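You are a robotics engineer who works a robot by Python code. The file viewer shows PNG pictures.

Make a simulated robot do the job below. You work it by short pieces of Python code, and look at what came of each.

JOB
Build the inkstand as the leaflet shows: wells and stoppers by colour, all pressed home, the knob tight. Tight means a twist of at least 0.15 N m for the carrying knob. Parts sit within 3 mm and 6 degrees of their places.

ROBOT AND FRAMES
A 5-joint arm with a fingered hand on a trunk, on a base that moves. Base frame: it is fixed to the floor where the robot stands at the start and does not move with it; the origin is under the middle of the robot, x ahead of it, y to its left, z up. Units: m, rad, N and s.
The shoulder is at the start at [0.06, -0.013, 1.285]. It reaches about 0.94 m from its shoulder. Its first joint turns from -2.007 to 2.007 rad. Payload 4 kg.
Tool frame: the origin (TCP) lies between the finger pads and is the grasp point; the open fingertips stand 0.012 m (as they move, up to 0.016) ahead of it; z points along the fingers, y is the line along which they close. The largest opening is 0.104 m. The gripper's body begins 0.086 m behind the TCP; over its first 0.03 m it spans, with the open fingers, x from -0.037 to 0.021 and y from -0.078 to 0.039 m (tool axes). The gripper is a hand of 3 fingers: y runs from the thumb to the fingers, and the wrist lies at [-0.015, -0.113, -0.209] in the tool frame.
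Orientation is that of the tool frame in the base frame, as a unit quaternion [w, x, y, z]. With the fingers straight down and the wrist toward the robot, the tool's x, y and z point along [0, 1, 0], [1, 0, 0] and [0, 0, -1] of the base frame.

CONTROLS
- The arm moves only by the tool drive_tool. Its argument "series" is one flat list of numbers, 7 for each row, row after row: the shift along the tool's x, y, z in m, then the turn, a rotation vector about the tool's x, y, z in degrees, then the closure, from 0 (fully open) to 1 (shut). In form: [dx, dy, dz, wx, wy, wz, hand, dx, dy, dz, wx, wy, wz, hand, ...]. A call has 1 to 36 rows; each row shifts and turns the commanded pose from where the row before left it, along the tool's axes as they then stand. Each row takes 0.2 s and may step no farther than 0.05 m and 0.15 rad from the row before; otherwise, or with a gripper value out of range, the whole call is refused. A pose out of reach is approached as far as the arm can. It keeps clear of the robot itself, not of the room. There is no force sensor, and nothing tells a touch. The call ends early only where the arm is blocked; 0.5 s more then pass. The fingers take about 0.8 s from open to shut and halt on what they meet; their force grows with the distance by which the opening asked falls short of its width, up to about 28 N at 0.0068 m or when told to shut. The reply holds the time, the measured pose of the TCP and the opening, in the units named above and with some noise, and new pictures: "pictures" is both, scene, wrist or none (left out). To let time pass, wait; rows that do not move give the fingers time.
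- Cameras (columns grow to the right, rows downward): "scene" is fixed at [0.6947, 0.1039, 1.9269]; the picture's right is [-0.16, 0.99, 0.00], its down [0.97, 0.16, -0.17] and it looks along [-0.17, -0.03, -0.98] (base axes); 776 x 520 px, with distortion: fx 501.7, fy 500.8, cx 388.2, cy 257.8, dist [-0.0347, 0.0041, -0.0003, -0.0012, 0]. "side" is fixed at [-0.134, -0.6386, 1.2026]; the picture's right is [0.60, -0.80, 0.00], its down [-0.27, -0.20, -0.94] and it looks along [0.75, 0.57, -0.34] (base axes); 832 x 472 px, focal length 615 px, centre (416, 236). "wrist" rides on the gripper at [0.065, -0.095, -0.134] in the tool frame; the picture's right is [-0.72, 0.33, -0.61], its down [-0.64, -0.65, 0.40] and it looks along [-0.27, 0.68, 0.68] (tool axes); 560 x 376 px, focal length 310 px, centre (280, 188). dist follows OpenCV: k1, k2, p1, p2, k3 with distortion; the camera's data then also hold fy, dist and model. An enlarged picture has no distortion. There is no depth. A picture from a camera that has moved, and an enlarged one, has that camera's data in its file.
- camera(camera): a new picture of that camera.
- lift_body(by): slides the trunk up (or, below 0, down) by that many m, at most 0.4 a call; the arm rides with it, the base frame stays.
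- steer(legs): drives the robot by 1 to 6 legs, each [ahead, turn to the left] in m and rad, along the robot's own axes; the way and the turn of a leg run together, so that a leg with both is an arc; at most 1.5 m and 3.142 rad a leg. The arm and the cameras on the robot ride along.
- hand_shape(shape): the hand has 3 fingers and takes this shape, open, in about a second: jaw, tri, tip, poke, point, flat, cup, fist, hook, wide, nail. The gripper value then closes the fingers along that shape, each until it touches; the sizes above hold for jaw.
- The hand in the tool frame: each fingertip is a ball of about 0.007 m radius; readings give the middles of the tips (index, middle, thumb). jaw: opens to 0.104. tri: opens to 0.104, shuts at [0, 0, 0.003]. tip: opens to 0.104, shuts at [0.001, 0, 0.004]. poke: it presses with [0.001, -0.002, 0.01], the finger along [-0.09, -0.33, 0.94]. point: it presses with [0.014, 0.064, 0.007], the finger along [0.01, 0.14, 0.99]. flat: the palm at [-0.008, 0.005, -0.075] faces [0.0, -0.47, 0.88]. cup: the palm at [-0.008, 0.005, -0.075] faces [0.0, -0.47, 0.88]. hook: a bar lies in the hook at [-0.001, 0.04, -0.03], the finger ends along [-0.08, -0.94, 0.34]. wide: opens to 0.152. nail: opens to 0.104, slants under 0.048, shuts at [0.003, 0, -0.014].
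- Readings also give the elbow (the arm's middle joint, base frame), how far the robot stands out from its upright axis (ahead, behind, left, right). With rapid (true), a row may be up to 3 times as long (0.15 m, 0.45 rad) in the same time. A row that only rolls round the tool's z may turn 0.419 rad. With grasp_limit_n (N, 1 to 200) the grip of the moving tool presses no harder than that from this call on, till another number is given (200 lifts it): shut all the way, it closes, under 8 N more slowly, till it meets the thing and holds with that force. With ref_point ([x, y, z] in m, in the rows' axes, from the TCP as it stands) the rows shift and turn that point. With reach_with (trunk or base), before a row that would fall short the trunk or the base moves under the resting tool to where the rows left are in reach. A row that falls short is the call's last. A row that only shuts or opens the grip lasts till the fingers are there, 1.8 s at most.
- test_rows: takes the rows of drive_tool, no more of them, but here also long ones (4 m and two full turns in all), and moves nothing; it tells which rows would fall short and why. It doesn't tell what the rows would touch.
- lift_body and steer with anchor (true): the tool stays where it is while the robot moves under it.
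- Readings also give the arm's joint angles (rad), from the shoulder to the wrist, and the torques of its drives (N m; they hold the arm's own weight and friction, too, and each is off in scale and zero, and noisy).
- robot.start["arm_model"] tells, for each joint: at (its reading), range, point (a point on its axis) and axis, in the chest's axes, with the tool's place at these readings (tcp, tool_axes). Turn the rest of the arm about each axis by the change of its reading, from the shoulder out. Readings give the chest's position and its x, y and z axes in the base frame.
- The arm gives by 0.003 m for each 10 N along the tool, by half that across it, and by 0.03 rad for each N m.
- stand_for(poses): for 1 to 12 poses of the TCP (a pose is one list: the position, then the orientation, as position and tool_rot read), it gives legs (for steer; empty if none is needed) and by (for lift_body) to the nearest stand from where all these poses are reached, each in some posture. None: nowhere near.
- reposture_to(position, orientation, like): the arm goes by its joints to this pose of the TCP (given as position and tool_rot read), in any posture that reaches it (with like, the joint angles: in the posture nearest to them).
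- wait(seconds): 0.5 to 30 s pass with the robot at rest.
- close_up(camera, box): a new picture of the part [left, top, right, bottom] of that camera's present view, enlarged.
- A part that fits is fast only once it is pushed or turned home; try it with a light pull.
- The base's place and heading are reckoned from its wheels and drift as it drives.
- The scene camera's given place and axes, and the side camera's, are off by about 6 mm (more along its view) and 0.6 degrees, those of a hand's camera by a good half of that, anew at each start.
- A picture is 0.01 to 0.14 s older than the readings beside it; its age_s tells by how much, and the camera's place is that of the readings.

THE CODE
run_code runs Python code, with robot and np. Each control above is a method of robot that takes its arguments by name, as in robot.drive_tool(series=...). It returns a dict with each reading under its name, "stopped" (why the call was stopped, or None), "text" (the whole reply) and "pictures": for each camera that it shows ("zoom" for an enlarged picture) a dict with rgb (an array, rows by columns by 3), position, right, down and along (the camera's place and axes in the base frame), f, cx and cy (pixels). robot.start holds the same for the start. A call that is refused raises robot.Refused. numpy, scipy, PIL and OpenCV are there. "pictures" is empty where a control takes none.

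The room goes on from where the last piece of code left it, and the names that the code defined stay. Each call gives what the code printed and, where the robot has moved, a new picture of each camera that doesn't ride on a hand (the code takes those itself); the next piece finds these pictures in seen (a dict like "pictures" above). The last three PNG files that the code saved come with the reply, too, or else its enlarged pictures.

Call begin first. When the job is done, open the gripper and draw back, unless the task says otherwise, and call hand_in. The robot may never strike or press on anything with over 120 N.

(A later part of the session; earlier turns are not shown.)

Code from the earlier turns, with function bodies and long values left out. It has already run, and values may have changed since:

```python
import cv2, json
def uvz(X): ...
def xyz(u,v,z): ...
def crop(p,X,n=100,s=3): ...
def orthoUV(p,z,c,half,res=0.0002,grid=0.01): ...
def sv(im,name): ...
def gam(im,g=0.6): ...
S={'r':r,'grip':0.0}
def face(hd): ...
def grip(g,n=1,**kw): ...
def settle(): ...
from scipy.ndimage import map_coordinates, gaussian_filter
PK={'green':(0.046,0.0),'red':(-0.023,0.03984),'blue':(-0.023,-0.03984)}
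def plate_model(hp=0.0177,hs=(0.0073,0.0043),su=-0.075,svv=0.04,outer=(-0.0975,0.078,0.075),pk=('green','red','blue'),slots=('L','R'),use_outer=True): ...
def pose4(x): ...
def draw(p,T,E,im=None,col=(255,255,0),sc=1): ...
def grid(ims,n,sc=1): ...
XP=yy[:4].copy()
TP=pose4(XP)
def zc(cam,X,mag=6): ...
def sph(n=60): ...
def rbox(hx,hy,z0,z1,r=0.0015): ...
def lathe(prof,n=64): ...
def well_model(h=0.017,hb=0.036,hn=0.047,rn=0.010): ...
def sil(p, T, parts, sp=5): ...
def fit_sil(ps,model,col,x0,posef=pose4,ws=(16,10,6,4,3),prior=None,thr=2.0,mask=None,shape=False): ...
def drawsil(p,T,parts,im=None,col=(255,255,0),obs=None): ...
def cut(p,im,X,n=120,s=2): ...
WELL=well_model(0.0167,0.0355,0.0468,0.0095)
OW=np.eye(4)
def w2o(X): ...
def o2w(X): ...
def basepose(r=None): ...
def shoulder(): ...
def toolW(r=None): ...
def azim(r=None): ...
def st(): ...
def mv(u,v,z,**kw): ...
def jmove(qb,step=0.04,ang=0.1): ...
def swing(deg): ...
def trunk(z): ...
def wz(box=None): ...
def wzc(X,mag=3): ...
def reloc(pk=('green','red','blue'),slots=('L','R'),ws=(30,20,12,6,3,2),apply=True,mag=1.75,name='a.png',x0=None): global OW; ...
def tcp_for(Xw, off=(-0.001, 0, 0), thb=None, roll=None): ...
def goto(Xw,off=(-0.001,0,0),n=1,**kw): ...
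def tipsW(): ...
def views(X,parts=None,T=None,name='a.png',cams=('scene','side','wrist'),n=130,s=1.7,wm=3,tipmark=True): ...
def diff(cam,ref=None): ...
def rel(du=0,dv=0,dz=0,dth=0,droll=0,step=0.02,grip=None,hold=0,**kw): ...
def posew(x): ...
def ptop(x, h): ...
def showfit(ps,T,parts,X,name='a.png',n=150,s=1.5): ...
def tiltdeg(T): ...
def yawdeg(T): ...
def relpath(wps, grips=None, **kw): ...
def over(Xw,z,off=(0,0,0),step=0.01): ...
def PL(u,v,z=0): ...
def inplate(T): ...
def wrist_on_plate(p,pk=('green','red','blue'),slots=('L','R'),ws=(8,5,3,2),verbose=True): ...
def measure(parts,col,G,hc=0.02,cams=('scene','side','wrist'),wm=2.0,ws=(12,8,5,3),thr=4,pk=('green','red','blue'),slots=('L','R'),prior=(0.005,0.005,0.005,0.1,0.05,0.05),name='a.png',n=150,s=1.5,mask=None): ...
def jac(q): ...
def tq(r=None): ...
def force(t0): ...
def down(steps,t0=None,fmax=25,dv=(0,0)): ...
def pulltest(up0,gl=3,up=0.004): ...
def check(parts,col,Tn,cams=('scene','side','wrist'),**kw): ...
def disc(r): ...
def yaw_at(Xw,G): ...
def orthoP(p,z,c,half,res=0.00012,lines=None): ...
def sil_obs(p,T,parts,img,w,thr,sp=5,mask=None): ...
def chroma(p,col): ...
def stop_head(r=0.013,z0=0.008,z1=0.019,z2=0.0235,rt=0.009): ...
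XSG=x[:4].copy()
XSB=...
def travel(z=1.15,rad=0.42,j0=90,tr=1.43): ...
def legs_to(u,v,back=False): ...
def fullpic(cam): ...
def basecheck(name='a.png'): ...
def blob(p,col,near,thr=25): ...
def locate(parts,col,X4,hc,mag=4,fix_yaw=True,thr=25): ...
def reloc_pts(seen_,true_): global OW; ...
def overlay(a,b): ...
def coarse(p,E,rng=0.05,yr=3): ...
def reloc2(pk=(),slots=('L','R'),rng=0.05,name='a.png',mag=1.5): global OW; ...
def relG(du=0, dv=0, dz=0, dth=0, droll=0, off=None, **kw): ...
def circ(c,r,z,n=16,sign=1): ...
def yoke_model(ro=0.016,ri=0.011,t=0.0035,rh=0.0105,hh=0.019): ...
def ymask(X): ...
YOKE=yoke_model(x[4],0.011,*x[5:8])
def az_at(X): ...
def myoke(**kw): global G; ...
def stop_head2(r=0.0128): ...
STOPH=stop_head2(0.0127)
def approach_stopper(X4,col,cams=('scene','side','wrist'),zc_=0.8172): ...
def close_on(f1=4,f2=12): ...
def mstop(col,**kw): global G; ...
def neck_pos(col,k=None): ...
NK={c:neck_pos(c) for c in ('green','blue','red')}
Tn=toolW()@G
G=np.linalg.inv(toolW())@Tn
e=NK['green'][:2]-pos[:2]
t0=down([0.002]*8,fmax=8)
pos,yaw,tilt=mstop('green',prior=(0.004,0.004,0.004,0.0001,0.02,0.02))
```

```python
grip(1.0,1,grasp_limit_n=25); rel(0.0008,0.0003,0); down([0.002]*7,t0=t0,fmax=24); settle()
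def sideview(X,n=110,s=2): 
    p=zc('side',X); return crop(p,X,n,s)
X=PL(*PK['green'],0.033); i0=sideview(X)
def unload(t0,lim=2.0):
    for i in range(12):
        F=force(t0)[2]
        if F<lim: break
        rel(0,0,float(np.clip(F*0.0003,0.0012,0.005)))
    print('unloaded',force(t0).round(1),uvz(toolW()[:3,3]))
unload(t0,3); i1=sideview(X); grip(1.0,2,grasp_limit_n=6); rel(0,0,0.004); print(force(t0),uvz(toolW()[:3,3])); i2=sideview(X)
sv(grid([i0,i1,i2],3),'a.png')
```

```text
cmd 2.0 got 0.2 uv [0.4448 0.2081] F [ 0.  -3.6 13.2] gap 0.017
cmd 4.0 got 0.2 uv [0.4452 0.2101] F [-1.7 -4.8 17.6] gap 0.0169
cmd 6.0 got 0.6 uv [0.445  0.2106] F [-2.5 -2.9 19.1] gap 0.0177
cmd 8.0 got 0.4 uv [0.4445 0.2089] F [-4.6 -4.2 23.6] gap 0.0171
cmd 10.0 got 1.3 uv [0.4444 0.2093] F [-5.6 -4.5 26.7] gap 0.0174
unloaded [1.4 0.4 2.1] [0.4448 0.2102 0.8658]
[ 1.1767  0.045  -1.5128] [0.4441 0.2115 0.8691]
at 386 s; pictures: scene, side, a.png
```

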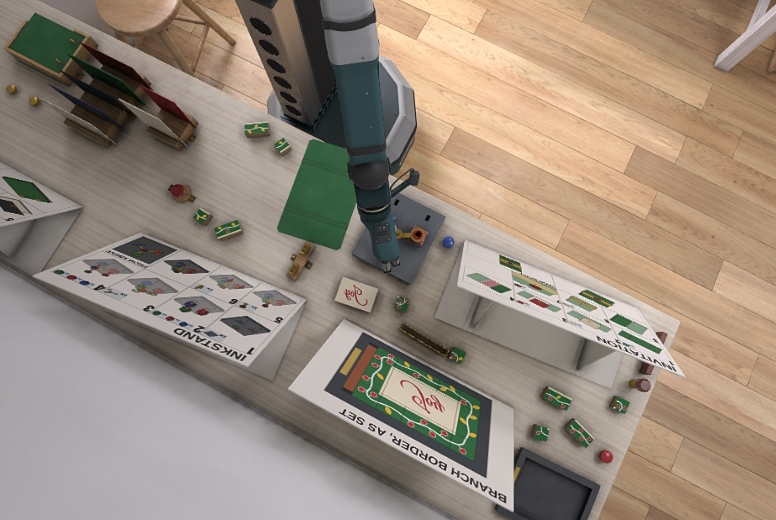

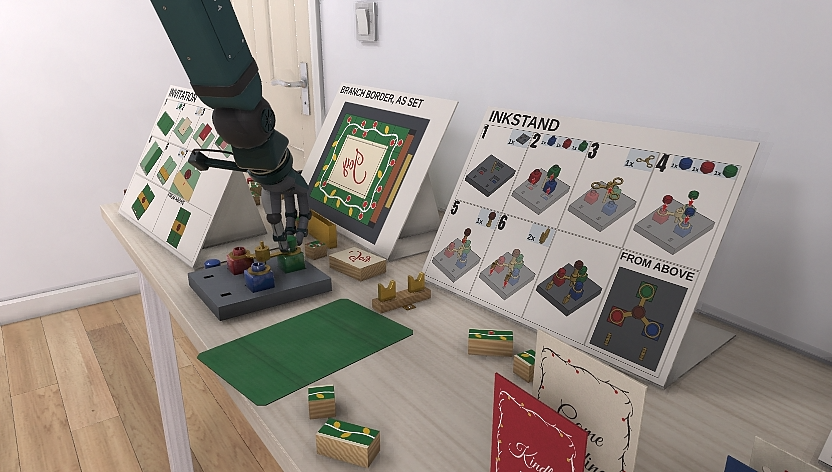

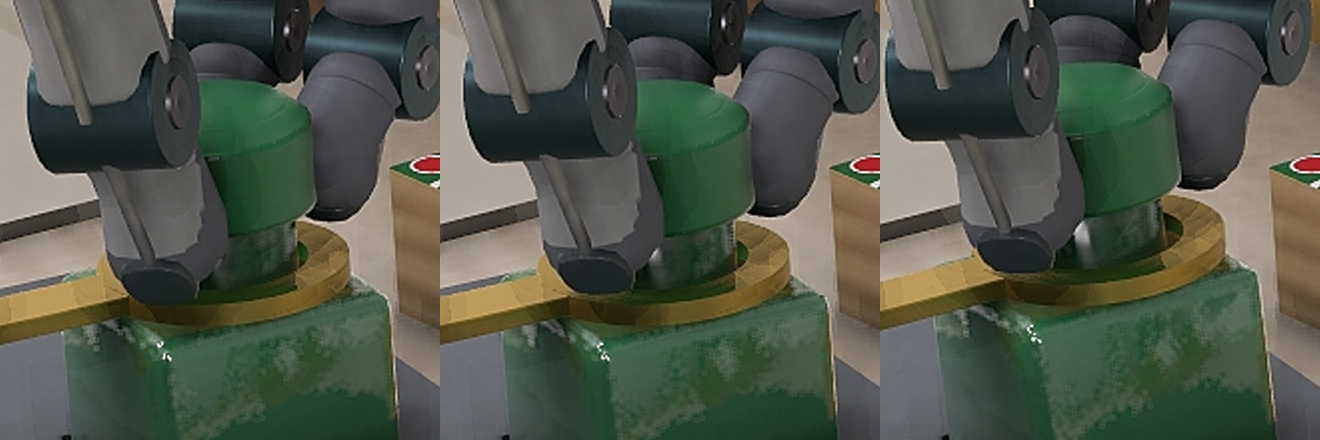

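```python
grip(1.0,1,grasp_limit_n=14); rel(0.0008,-0.0008,-0.003); down([0.002]*4,t0=t0,fmax=8); unload(t0,3); grip(0.66,2); rel(0,0,0.05,step=0.012); mv(0.38,0.10,0.96); settle()
def checkall(cols,name='a.png'):
    ps=[zc('scene',PL(0,0,0.03),5.5),zc('side',PL(0,0,0.03),5.5)]
    x=fit_sil(ps,YOKE,'brass',[*PL(0,0,0.024),XP[3],0,0],posef=posew,prior=[0.003,0.003,0.003,0.05,0.05,0.05],ws=(6,4,3),mask=ymask); a=inplate(posew(x)); print('yoke',(a[0]*1000).round(1),round(a[1],1),a[2].round(1),S['fit'])
    ims=[drawsil(p,posew(x),YOKE) for p in ps]
    for c in cols:
        x=fit_sil(ps,STOPH,c,[*PL(*PK[c],0.0268),0,0,0],posef=posew,prior=[0.003,0.003,0.003,0.0001,0.05,0.05],ws=(6,4,3)); a=inplate(posew(x)); print(c,'stopper off',((a[0]-[*PK[c],0.0268])*1000).round(1),a[2].round(1),S['fit'])
        ims=[drawsil(p,posew(x),STOPH,im) for p,im in zip(ps,ims)]
    sv(grid([draw(p,TP,plate_model(pk=(),outer=(-0.098,0.078,0.075)),im,col=(0,255,0)) for p,im in zip(ps,ims)],2),name)
checkall(['green'])
pz=zc('scene',XSB[:3],4); sv(gam(orthoUV(pz,0.815,uvz(XSB[:3]),0.07,0.0002)),'b.png')
```

```text
cmd 2.0 got 1.6 uv [0.4445 0.2094] F [-0.2 -0.9  3.2] gap 0.0168
cmd 4.0 got 1.9 uv [0.4444 0.2091] F [0.5 1.9 5. ] gap 0.0168
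cmd 6.0 got 2.0 uv [0.4452 0.2092] F [-0.  -0.8  9.2] gap 0.0172
unloaded [-0.2  2.   0. ] [0.445  0.209  0.8666]
yoke [ 0.3 -0.4 24.3] 0.5 [ 0. -0.] (np.float64(0.38), [138, 148])
green stopper off [-0.7 -1.2 -0. ] [0.7 1. ] (np.float64(0.32), [40, 56])
at 396 s; pictures: scene, side, a.png, b.png
```

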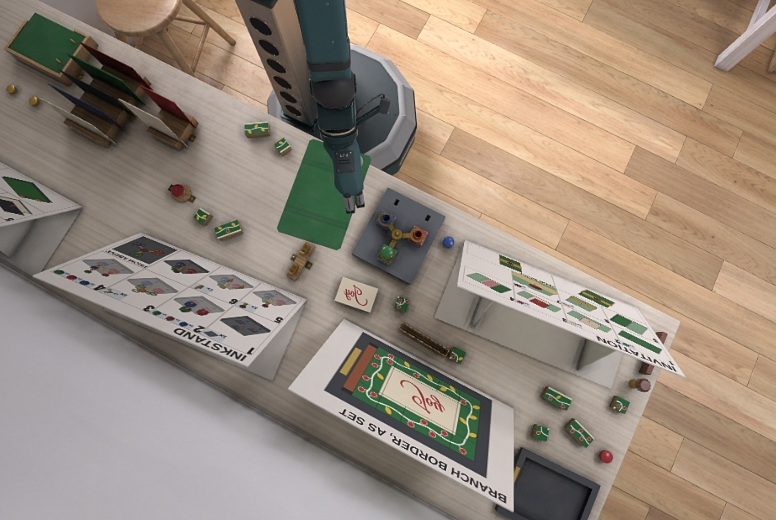

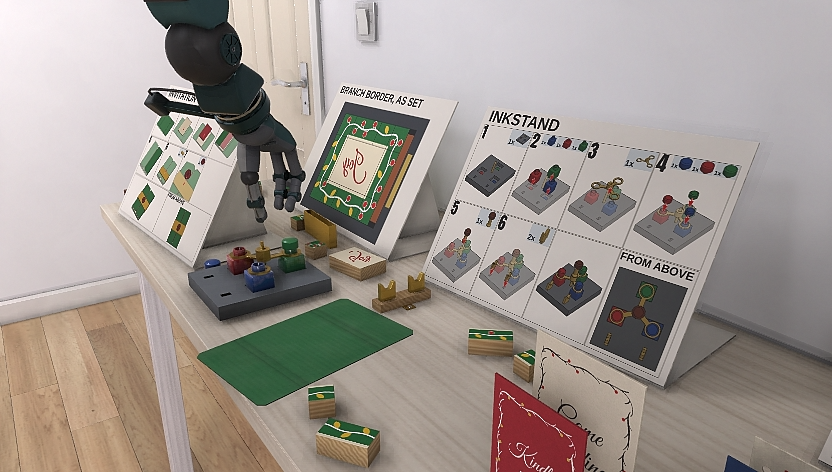

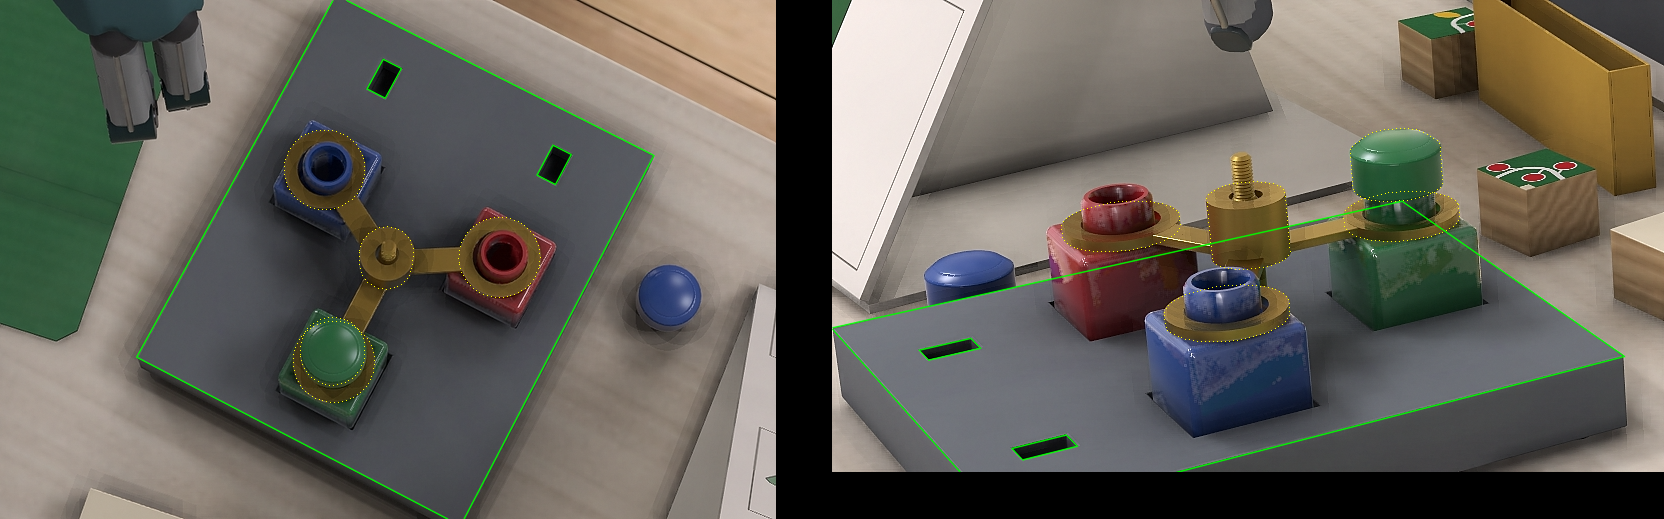

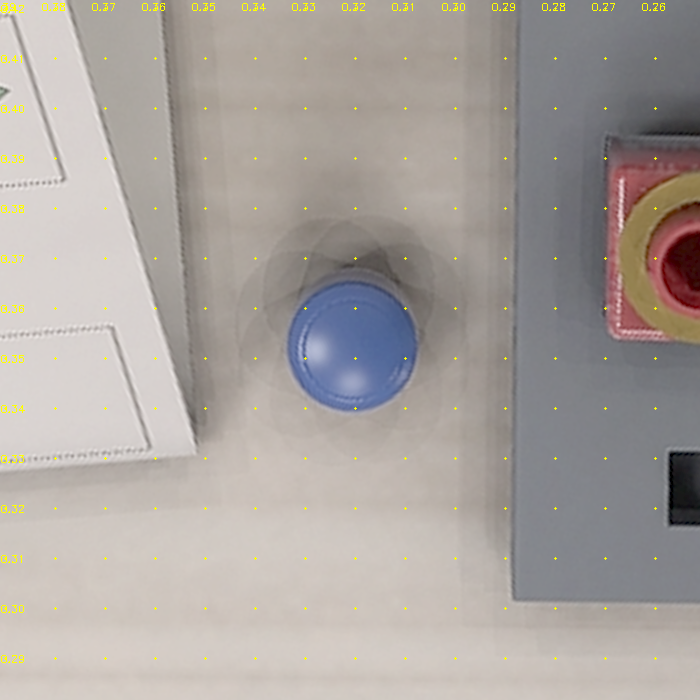

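```python
mv(0.36,0.02,1.0); travel(); legs_to(-0.09,0.31); face(70); swing(95); st()
mv(0.33,0.17,1.12); trunk(1.31); mv(0.32,0.17,0.97); settle(); reloc2(rng=0.03); st()
ps=[zc('scene',XSB[:3]),zc('side',XSB[:3])]
x=fit_sil(ps,STOPH,'blue',XSB,prior=[0.02,0.02,0.00001,0.001],ws=(12,6,3),mask=lambda X:X[2]>0.015); print(uvz(x[:3]),S['fit']); XSB=x.copy(); print(az_at(XSB[:3]+[0,0,0.02]),az_at(PL(*PK['blue'],0.05)))
```

```text
base [-0.0839  0.3116 90.9543]
gap 0.0362
t 407.7 tcp [0.3207 0.2064 1.1503] az -25.2 z-axis [ 0.0028 -0.0001 -1.    ] gap 0.0362 base [-0.0856  0.3125 69.9141] trunk 1.4265 J [ 1.658  0.532  2.429 -0.469  0.   ] tq [  1.23 -11.93  -2.92  -0.63  -0.02]
coarse [ 0.    -0.004  0.   ] -1.0000000000000013
plate seen off by [0.0006 0.0011 0.0003] yaw 1.08 res 0.32 82
t 411.8 tcp [0.3183 0.1721 0.9695] az -29.4 z-axis [-0.0043 -0.0011 -1.    ] gap 0.0362 base [-0.0854  0.3157 69.8349] trunk 1.3101 J [ 1.733  0.761  2.32  -0.581 -0.003] tq [  0.74 -14.52  -1.97  -0.67   0.02]
[0.3533 0.3205 0.799 ] (np.float64(0.65), [22, 29])
(np.float64(-9.073832125941399), np.True_) (np.float64(-25.98286825866546), np.True_)
at 412 s; pictures: scene, side, a.png
```

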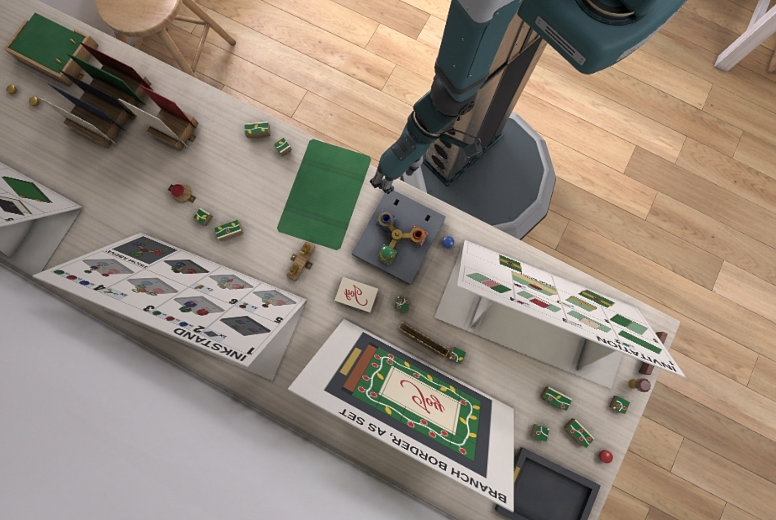

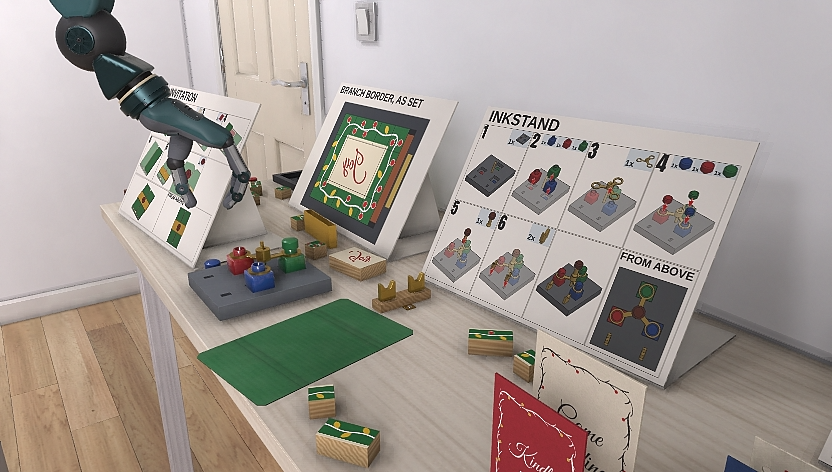

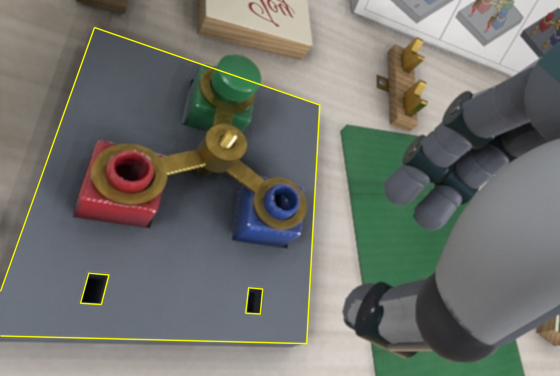

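```python
mv(0.335,0.315,0.93)
ps=approach_stopper(XSB,'blue')
```

```text
wrist sees it off [ 0.001  -0.0001 -0.    ] (np.float64(0.36), [72])
t 419.7 tcp [0.3533 0.3211 0.8186] az -9.6 z-axis [-0.002   0.0069 -1.    ] gap 0.0392 base [-0.0854  0.3157 69.8349] trunk 1.3101 J [ 1.377  1.246  2.072 -0.822  0.01 ] tq [  0.68 -16.4   -0.17  -0.68   0.05]
at 420 s; pictures: scene, side, b.png, a.png
```

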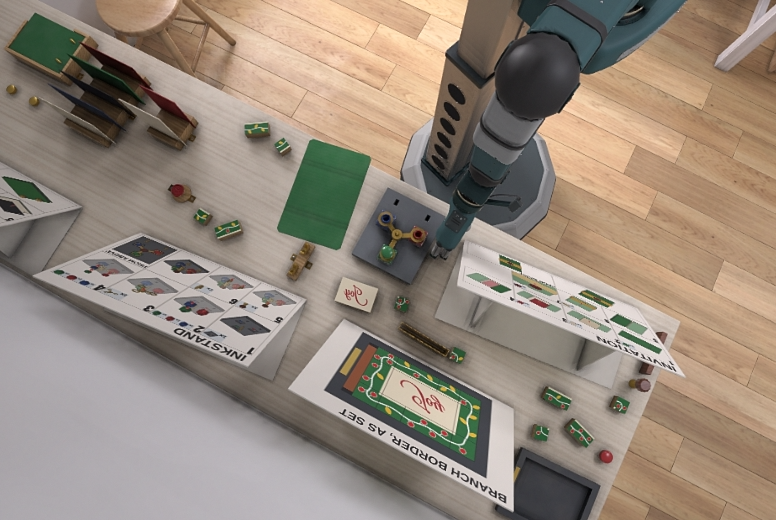

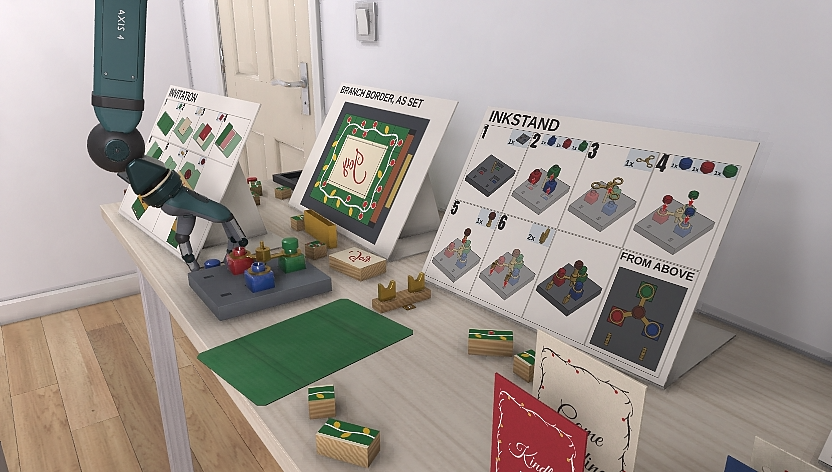

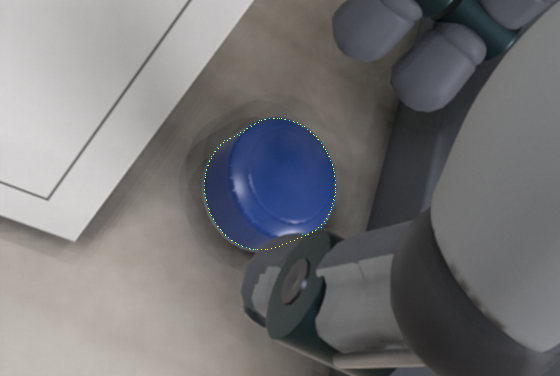

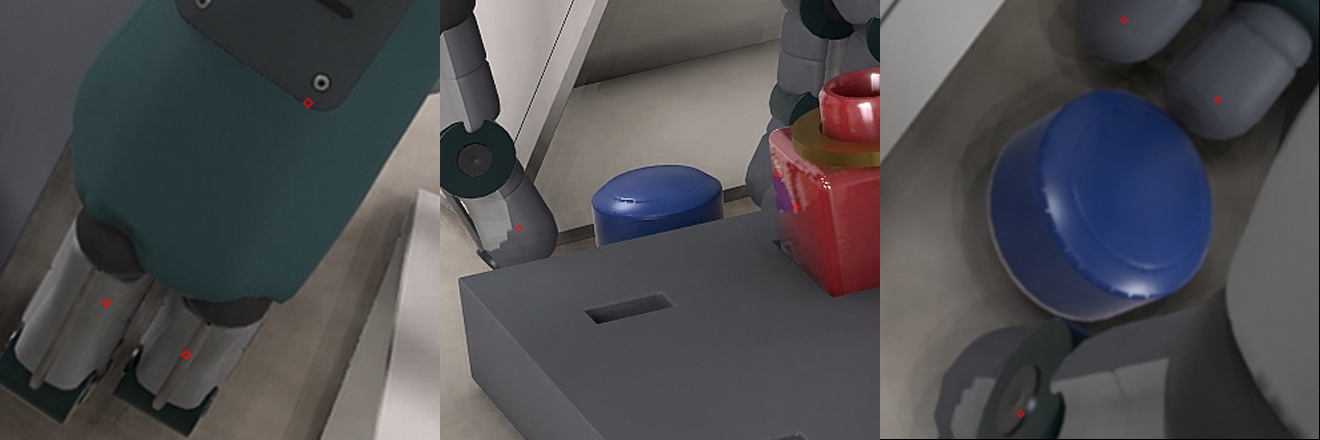

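```python
rel(0,0,-0.001); close_on(); G=np.linalg.inv(toolW())@pose4(XSB)
rel(0,0,0.02,step=0.007); print(S['r']['finger_gap'])
if S['r']['finger_gap']>0.014:
    rel(-0.005,0,0.08,step=0.015); goto(PL(*PK['blue'],0.075),off=G[:3,3],step=0.02); over(PL(*PK['blue']),XP[2]+0.048,off=G[:3,3]); over(PL(*PK['blue']),XP[2]+0.039,off=G[:3,3]); settle(); st()
    pos,yaw,tilt=mstop('blue',prior=(0.004,0.004,0.004,0.0001,0.02,0.02))
```

```text
0.0202 [[0.0085, 0.0144, 0.0047], [-0.0088, 0.0172, 0.0046], [-0.0004, -0.0211, 0.0029]]
0.0203 [[0.009, 0.0162, 0.003], [-0.0086, 0.0157, 0.0042], [0.001, -0.0183, 0.0036]]
0.0192
t 429.7 tcp [0.3765 0.1763 0.8813] az -25.9 z-axis [ 0.0042 -0.0016 -1.    ] gap 0.0182 base [-0.0854  0.3157 69.8349] trunk 1.3101 J [ 1.67   1.065  2.03  -0.602  0.002] tq [  0.96 -17.28  -1.7   -0.73   0.02]
wrist sees plate off [ 0.      0.0001 -0.    ] 0.03 0.06 7
in plate: pos mm [-24.9344 -39.2345  39.673 ] yaw 2.2 tilt [0.1 1.6] (np.float64(0.51), [12, 57, 32])
at 430 s; pictures: scene, side, a.png
```

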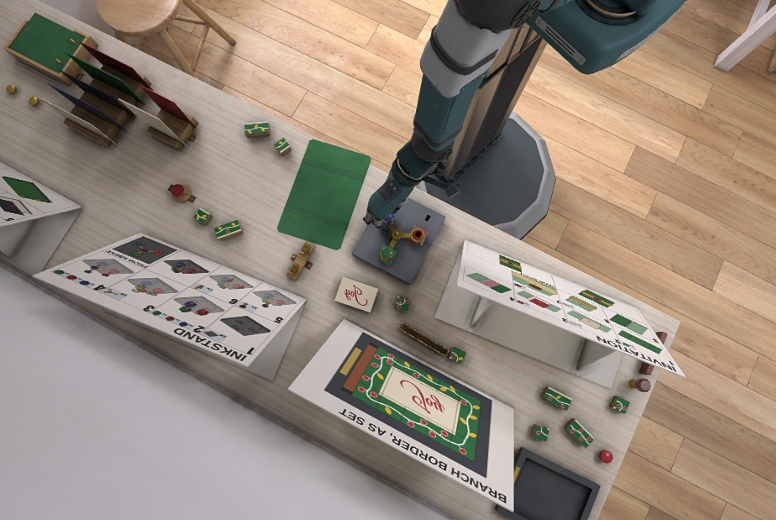

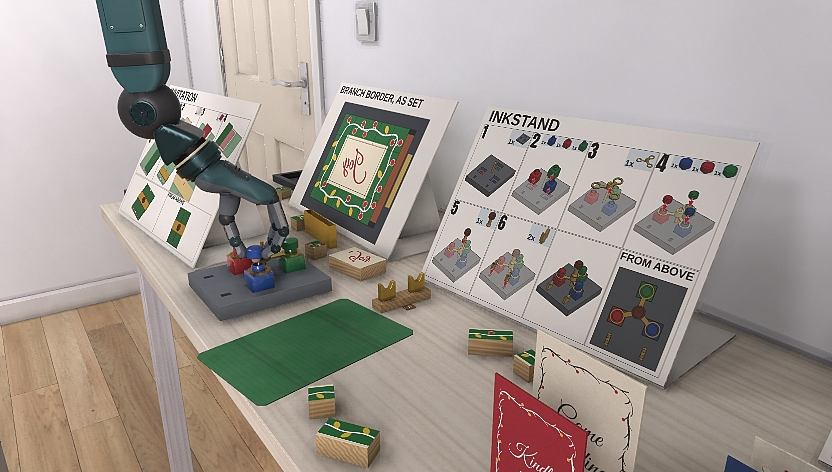

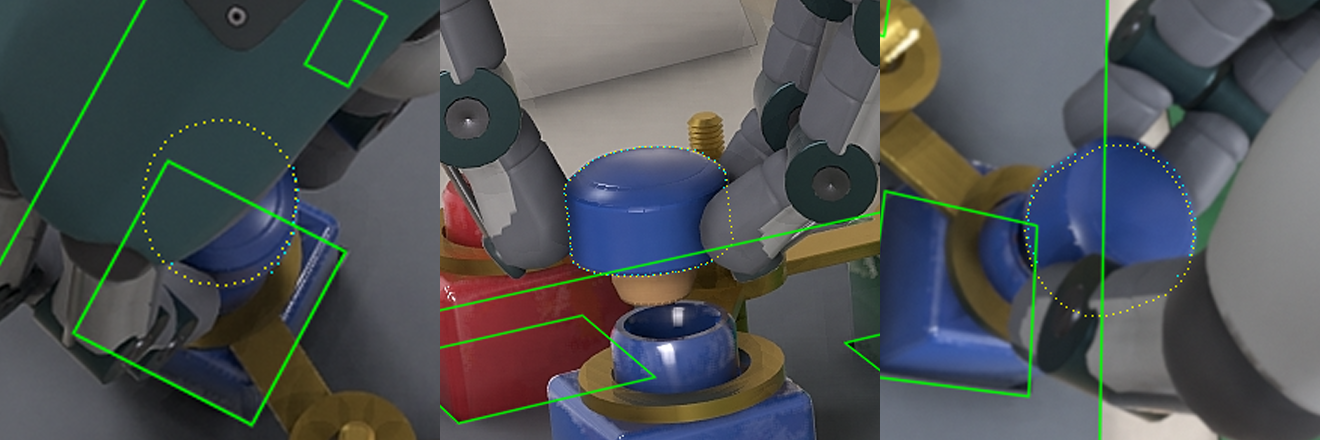

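```python
def insert_stopper(col):
    global t0
    pr=(0.004,0.004,0.004,0.0001,0.02,0.02)
    pos,yaw,tilt=inplate(toolW()@G)
    for i in range(3):
        e=NK[col][:2]-pos[:2]; rel(e[0],e[1],min(0,0.0365-pos[2])); pos,yaw,tilt=mstop(col,prior=pr,name='b.png')
        if np.abs(NK[col][:2]-pos[:2]).max()<0.0008: break
    t0=down([0.002]*8,fmax=7); return mstop(col,prior=pr)
pos,yaw,tilt=insert_stopper('blue')
```

```text
wrist sees plate off [ 0.0003  0.0005 -0.    ] 0.10 0.2 8
in plate: pos mm [-22.6033 -39.3362  37.0098] yaw 2.2 tilt [0.  1.6] (np.float64(0.42), [15, 56, 32])
cmd 2.0 got 2.6 uv [0.3784 0.1753] F [-0.2  0.1 -0. ] gap 0.0182
cmd 4.0 got 4.4 uv [0.3799 0.1768] F [0.2 0.2 1.2] gap 0.0183
cmd 6.0 got 7.6 uv [0.3789 0.1755] F [-0.4 -0.3  0.7] gap 0.0183
cmd 8.0 got 6.7 uv [0.3786 0.1767] F [ 0.8 -1.6 -0.5] gap 0.0185
cmd 10.0 got 10.5 uv [0.3786 0.1765] F [-0.4 -1.  -0.1] gap 0.0185
cmd 12.0 got 10.3 uv [0.3787 0.1766] F [ 0.3 -2.2  3.1] gap 0.0182
cmd 14.0 got 11.9 uv [0.3781 0.1748] F [-1.6 -3.7  4.7] gap 0.0179
cmd 16.0 got 12.3 uv [0.3779 0.1745] F [ 0.6 -1.5  6.4] gap 0.0179
wrist sees plate off [ 0.     -0.0004  0.    ] -0.02 0.06 5
in plate: pos mm [-21.7962 -38.8657  26.5086] yaw 2.3 tilt [-1.3  1.3] (np.float64(0.51), [16, 56, 39])
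at 434 s; pictures: scene, side, b.png, a.png
```

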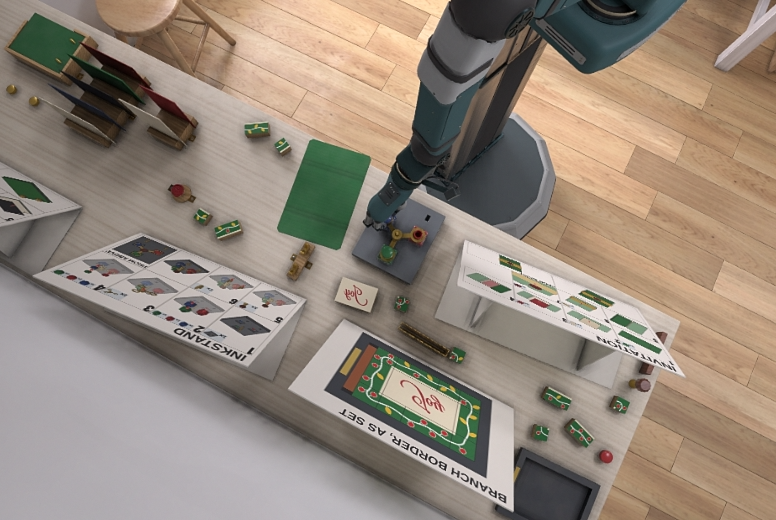

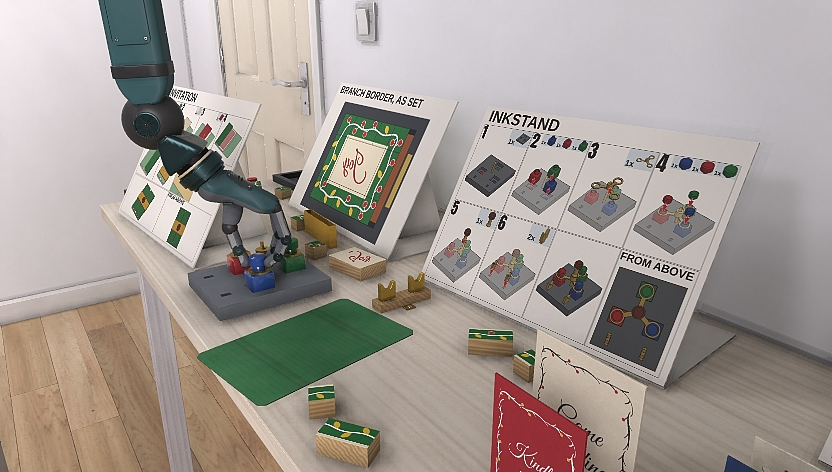

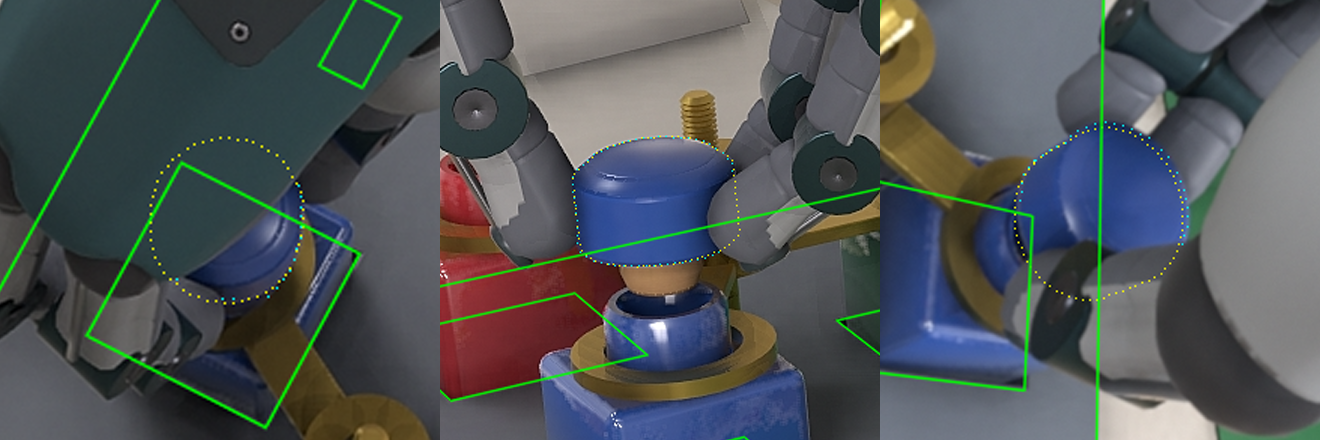

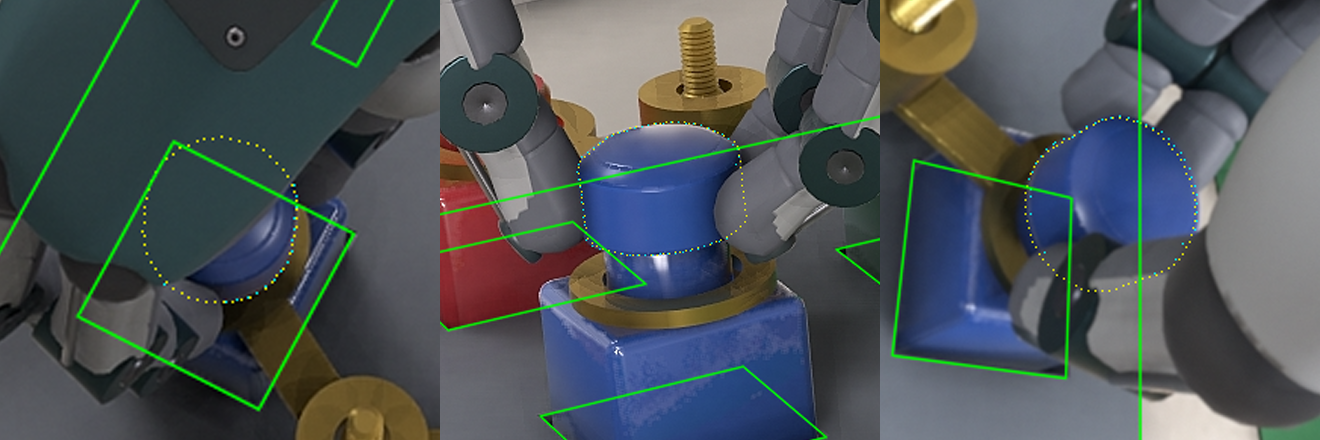

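```python
def press_and_try(col):
    grip(1.0,1,grasp_limit_n=25); down([0.002]*9,t0=t0,fmax=24); settle()
    X=PL(*PK[col],0.033); i0=sideview(X); unload(t0,3); i1=sideview(X); grip(1.0,2,grasp_limit_n=6); rel(0,0,0.004); print(force(t0),uvz(toolW()[:3,3])); i2=sideview(X)
    sv(grid([i0,i1,i2],3),'a.png')
press_and_try('blue')
```

```text
cmd 2.0 got 0.4 uv [0.3788 0.1762] F [-2.  -0.3 14.6] gap 0.0182
cmd 4.0 got 1.3 uv [0.38   0.1754] F [-1.6 -3.2 15.7] gap 0.0181
cmd 6.0 got 1.8 uv [0.3793 0.1747] F [-3.6  0.8 23.5] gap 0.0184
cmd 8.0 got 2.2 uv [0.3794 0.1749] F [-3.4  1.2 25.9] gap 0.0176
unloaded [ 2.  -2.2 -0.8] [0.3788 0.175  0.8664]
[ 0.9    -0.7689 -2.46  ] [0.3792 0.1758 0.8681]
at 440 s; pictures: scene, side, a.png
```

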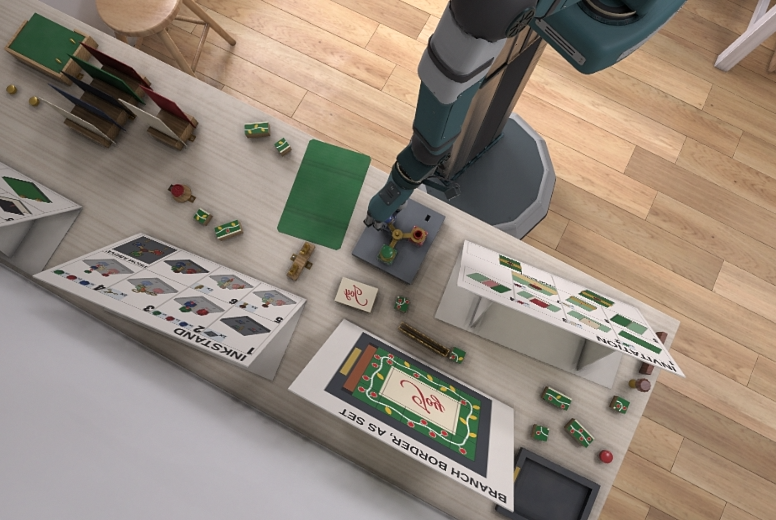

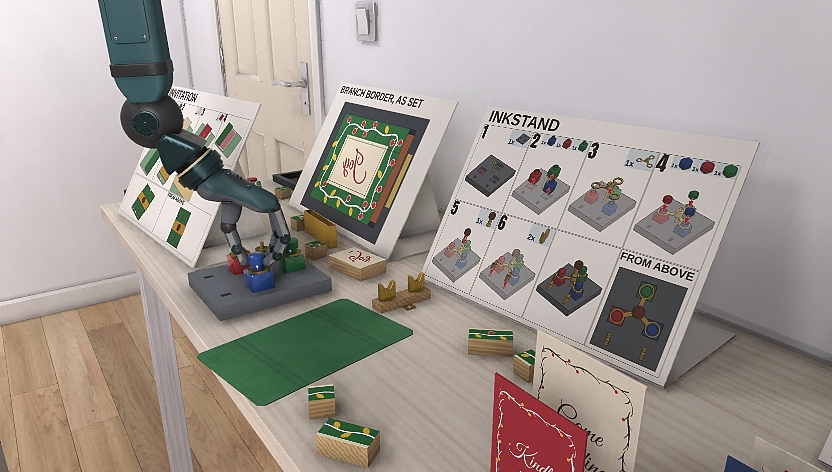

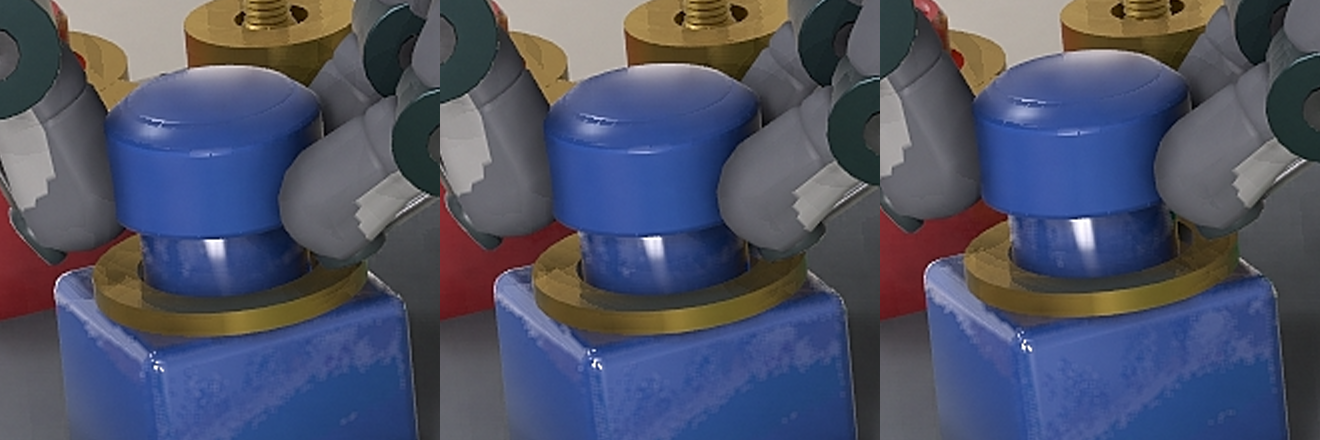

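```python
def set_down_release():
    grip(1.0,1,grasp_limit_n=14); rel(0,0,-0.003); down([0.002]*5,t0=t0,fmax=8); unload(t0,3); grip(0.66,2); rel(0,0,0.05,step=0.012)
set_down_release(); mv(0.31,0.17,0.97); settle(); reloc(pk=(),ws=(6,4,3,2),name='c.png',mag=1.5); checkall(['green','blue'])
travel(); legs_to(-0.16,0.62); legs_to(-0.15,1.26); face(0); basecheck('b.png')
```

```text
cmd 2.0 got -0.2 uv [0.3792 0.1753] F [-0.5 -2.5  2.9] gap 0.0188
cmd 4.0 got 0.2 uv [0.3793 0.1755] F [-2.6 -4.2  7.6] gap 0.0187
cmd 6.0 got 1.3 uv [0.3794 0.1759] F [-3.2 -3.6 10.1] gap 0.0187
unloaded [-0.5 -0.6  2.5] [0.3772 0.1751 0.8659]
plate seen off by [-0.0004  0.0004  0.0001] yaw 0.05 res 0.27 80
yoke [ 0.1 -0.1 24.3] 0.2 [0. 0.] (np.float64(0.41), [129, 151])
green stopper off [-0.6 -1.  -0.2] [0.6 0.9] (np.float64(0.36), [41, 56])
blue stopper off [ 0.3  1.  -0.3] [-0.7 -0. ] (np.float64(0.44), [40, 61])
base [ -0.1591   0.6349 103.2057]
gap 0.035
base [-0.1489  1.2525 89.6876]
gap 0.035
at 466 s; pictures: scene, side, c.png, a.png, b.png
```

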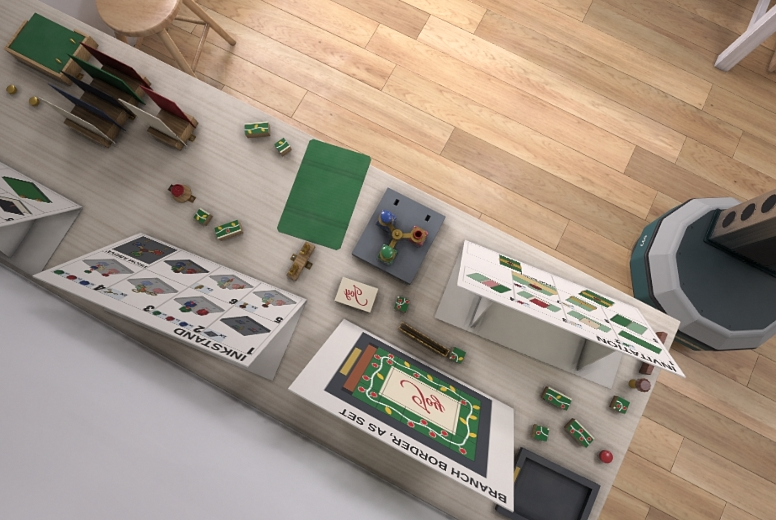

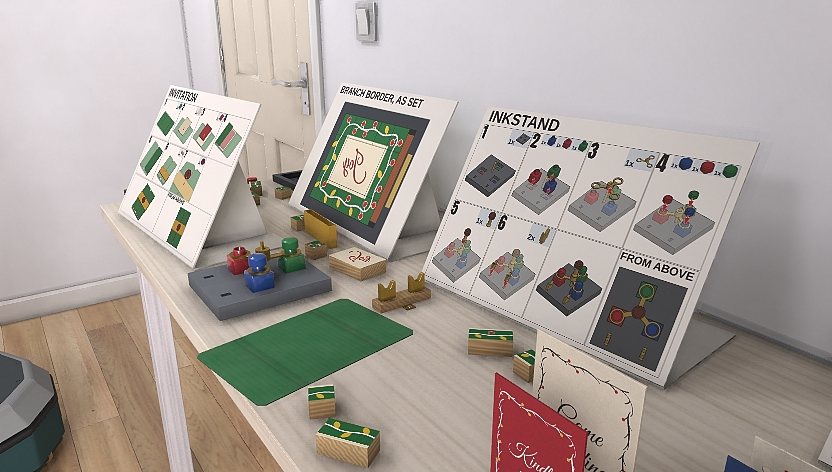

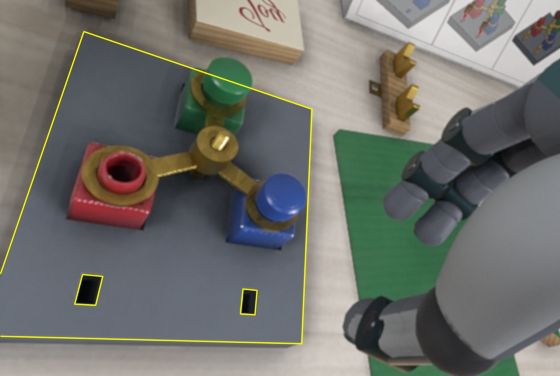

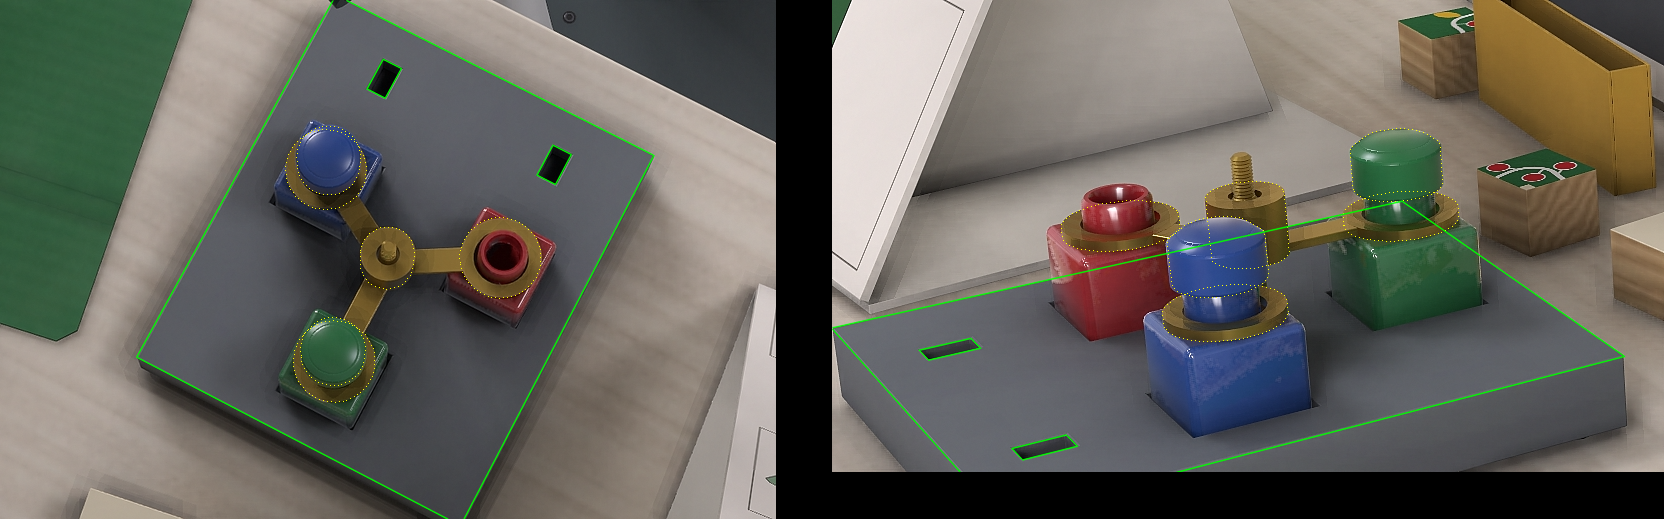

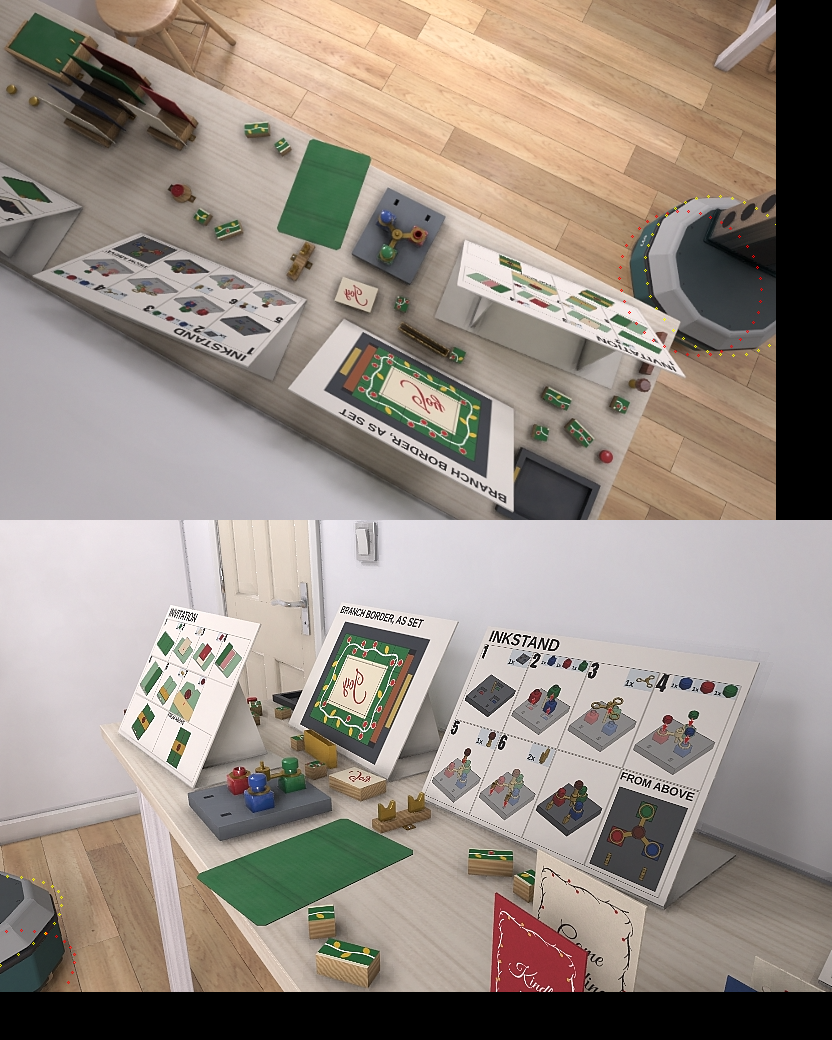

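```python
MAPP=zc('scene',xyz(0.56,0.74,0.82),3)
legs_to(0.44,1.26); st()
def reg_end(name='a.png',zt=0.819,c=(0.57,0.74),half=0.15,res=0.001):
    global OW
    p=wzc(xyz(*c,zt),1.6)
    A=orthoUV(MAPP,zt,c,half,res,0); B=orthoUV(p,zt,c,half,res,0)
    def ft(im):
        f=gaussian_filter(im.astype(float),(1,1,0)); s=f.sum(2)+60
        return (np.clip((f[...,1]-np.maximum(f[...,0],f[...,2]))/s*10-0.15,0,0.5)-np.clip((f[...,0]-f[...,1])/s*5-0.35,0,0.5)).astype(np.float32)
    a,b=ft(A),ft(B); n=a.shape[0]; best=(-1,)
    for ang in np.arange(-5,5.01,0.25):
        M=cv2.getRotationMatrix2D((n/2,n/2),ang,1); bb=cv2.warpAffine(b,M,(n,n))
        cc=cv2.matchTemplate(np.pad(a,60),bb,cv2.TM_CCORR); k=np.unravel_index(cc.argmax(),cc.shape)
        if cc.max()>best[0]: M2=M.copy(); M2[0,2]+=k[1]-60; M2[1,2]+=k[0]-60; best=(cc.max(),ang,M2)
    M=best[2]; f=lambda j,i: xyz(c[0]+half-i*res,c[1]+half-j*res,0)
    pts=[(60,60),(240,240),(60,240)]
    reloc_pts([f(*q) for q in pts],[f(*(M@np.array([*q,1]))) for q in pts])
    Bw=cv2.warpAffine(B,M,(n,n)); sv(cv2.resize(grid([A,Bw,(A//2+Bw//2)],3),None,fx=1.4,fy=1.4),name)
reg_end(); st()
```

```text
base [ 0.4409  1.2605 -0.1474]
gap 0.035
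t 469.9 tcp [0.5129 0.8396 1.1517] az -90.4 z-axis [ 0.0003 -0.002  -1.    ] gap 0.035 base [ 0.4409  1.2605 -0.1474] trunk 1.4298 J [ 1.573  0.534  2.423 -0.463  0.003] tq [  1.34 -12.64  -2.61  -0.7    0.01]
reloc shift [-0.0186 -0.0016  0.    ] yaw -0.75 res 0.0
t 469.9 tcp [0.4952 0.8384 1.1517] az -91.2 z-axis [ 0.0003 -0.002  -1.    ] gap 0.035 base [ 0.4288  1.2601 -0.8974] trunk 1.4298 J [ 1.573  0.534  2.423 -0.463  0.003] tq [  1.34 -12.64  -2.61  -0.7    0.01]
at 470 s; pictures: scene, side, a.png
```

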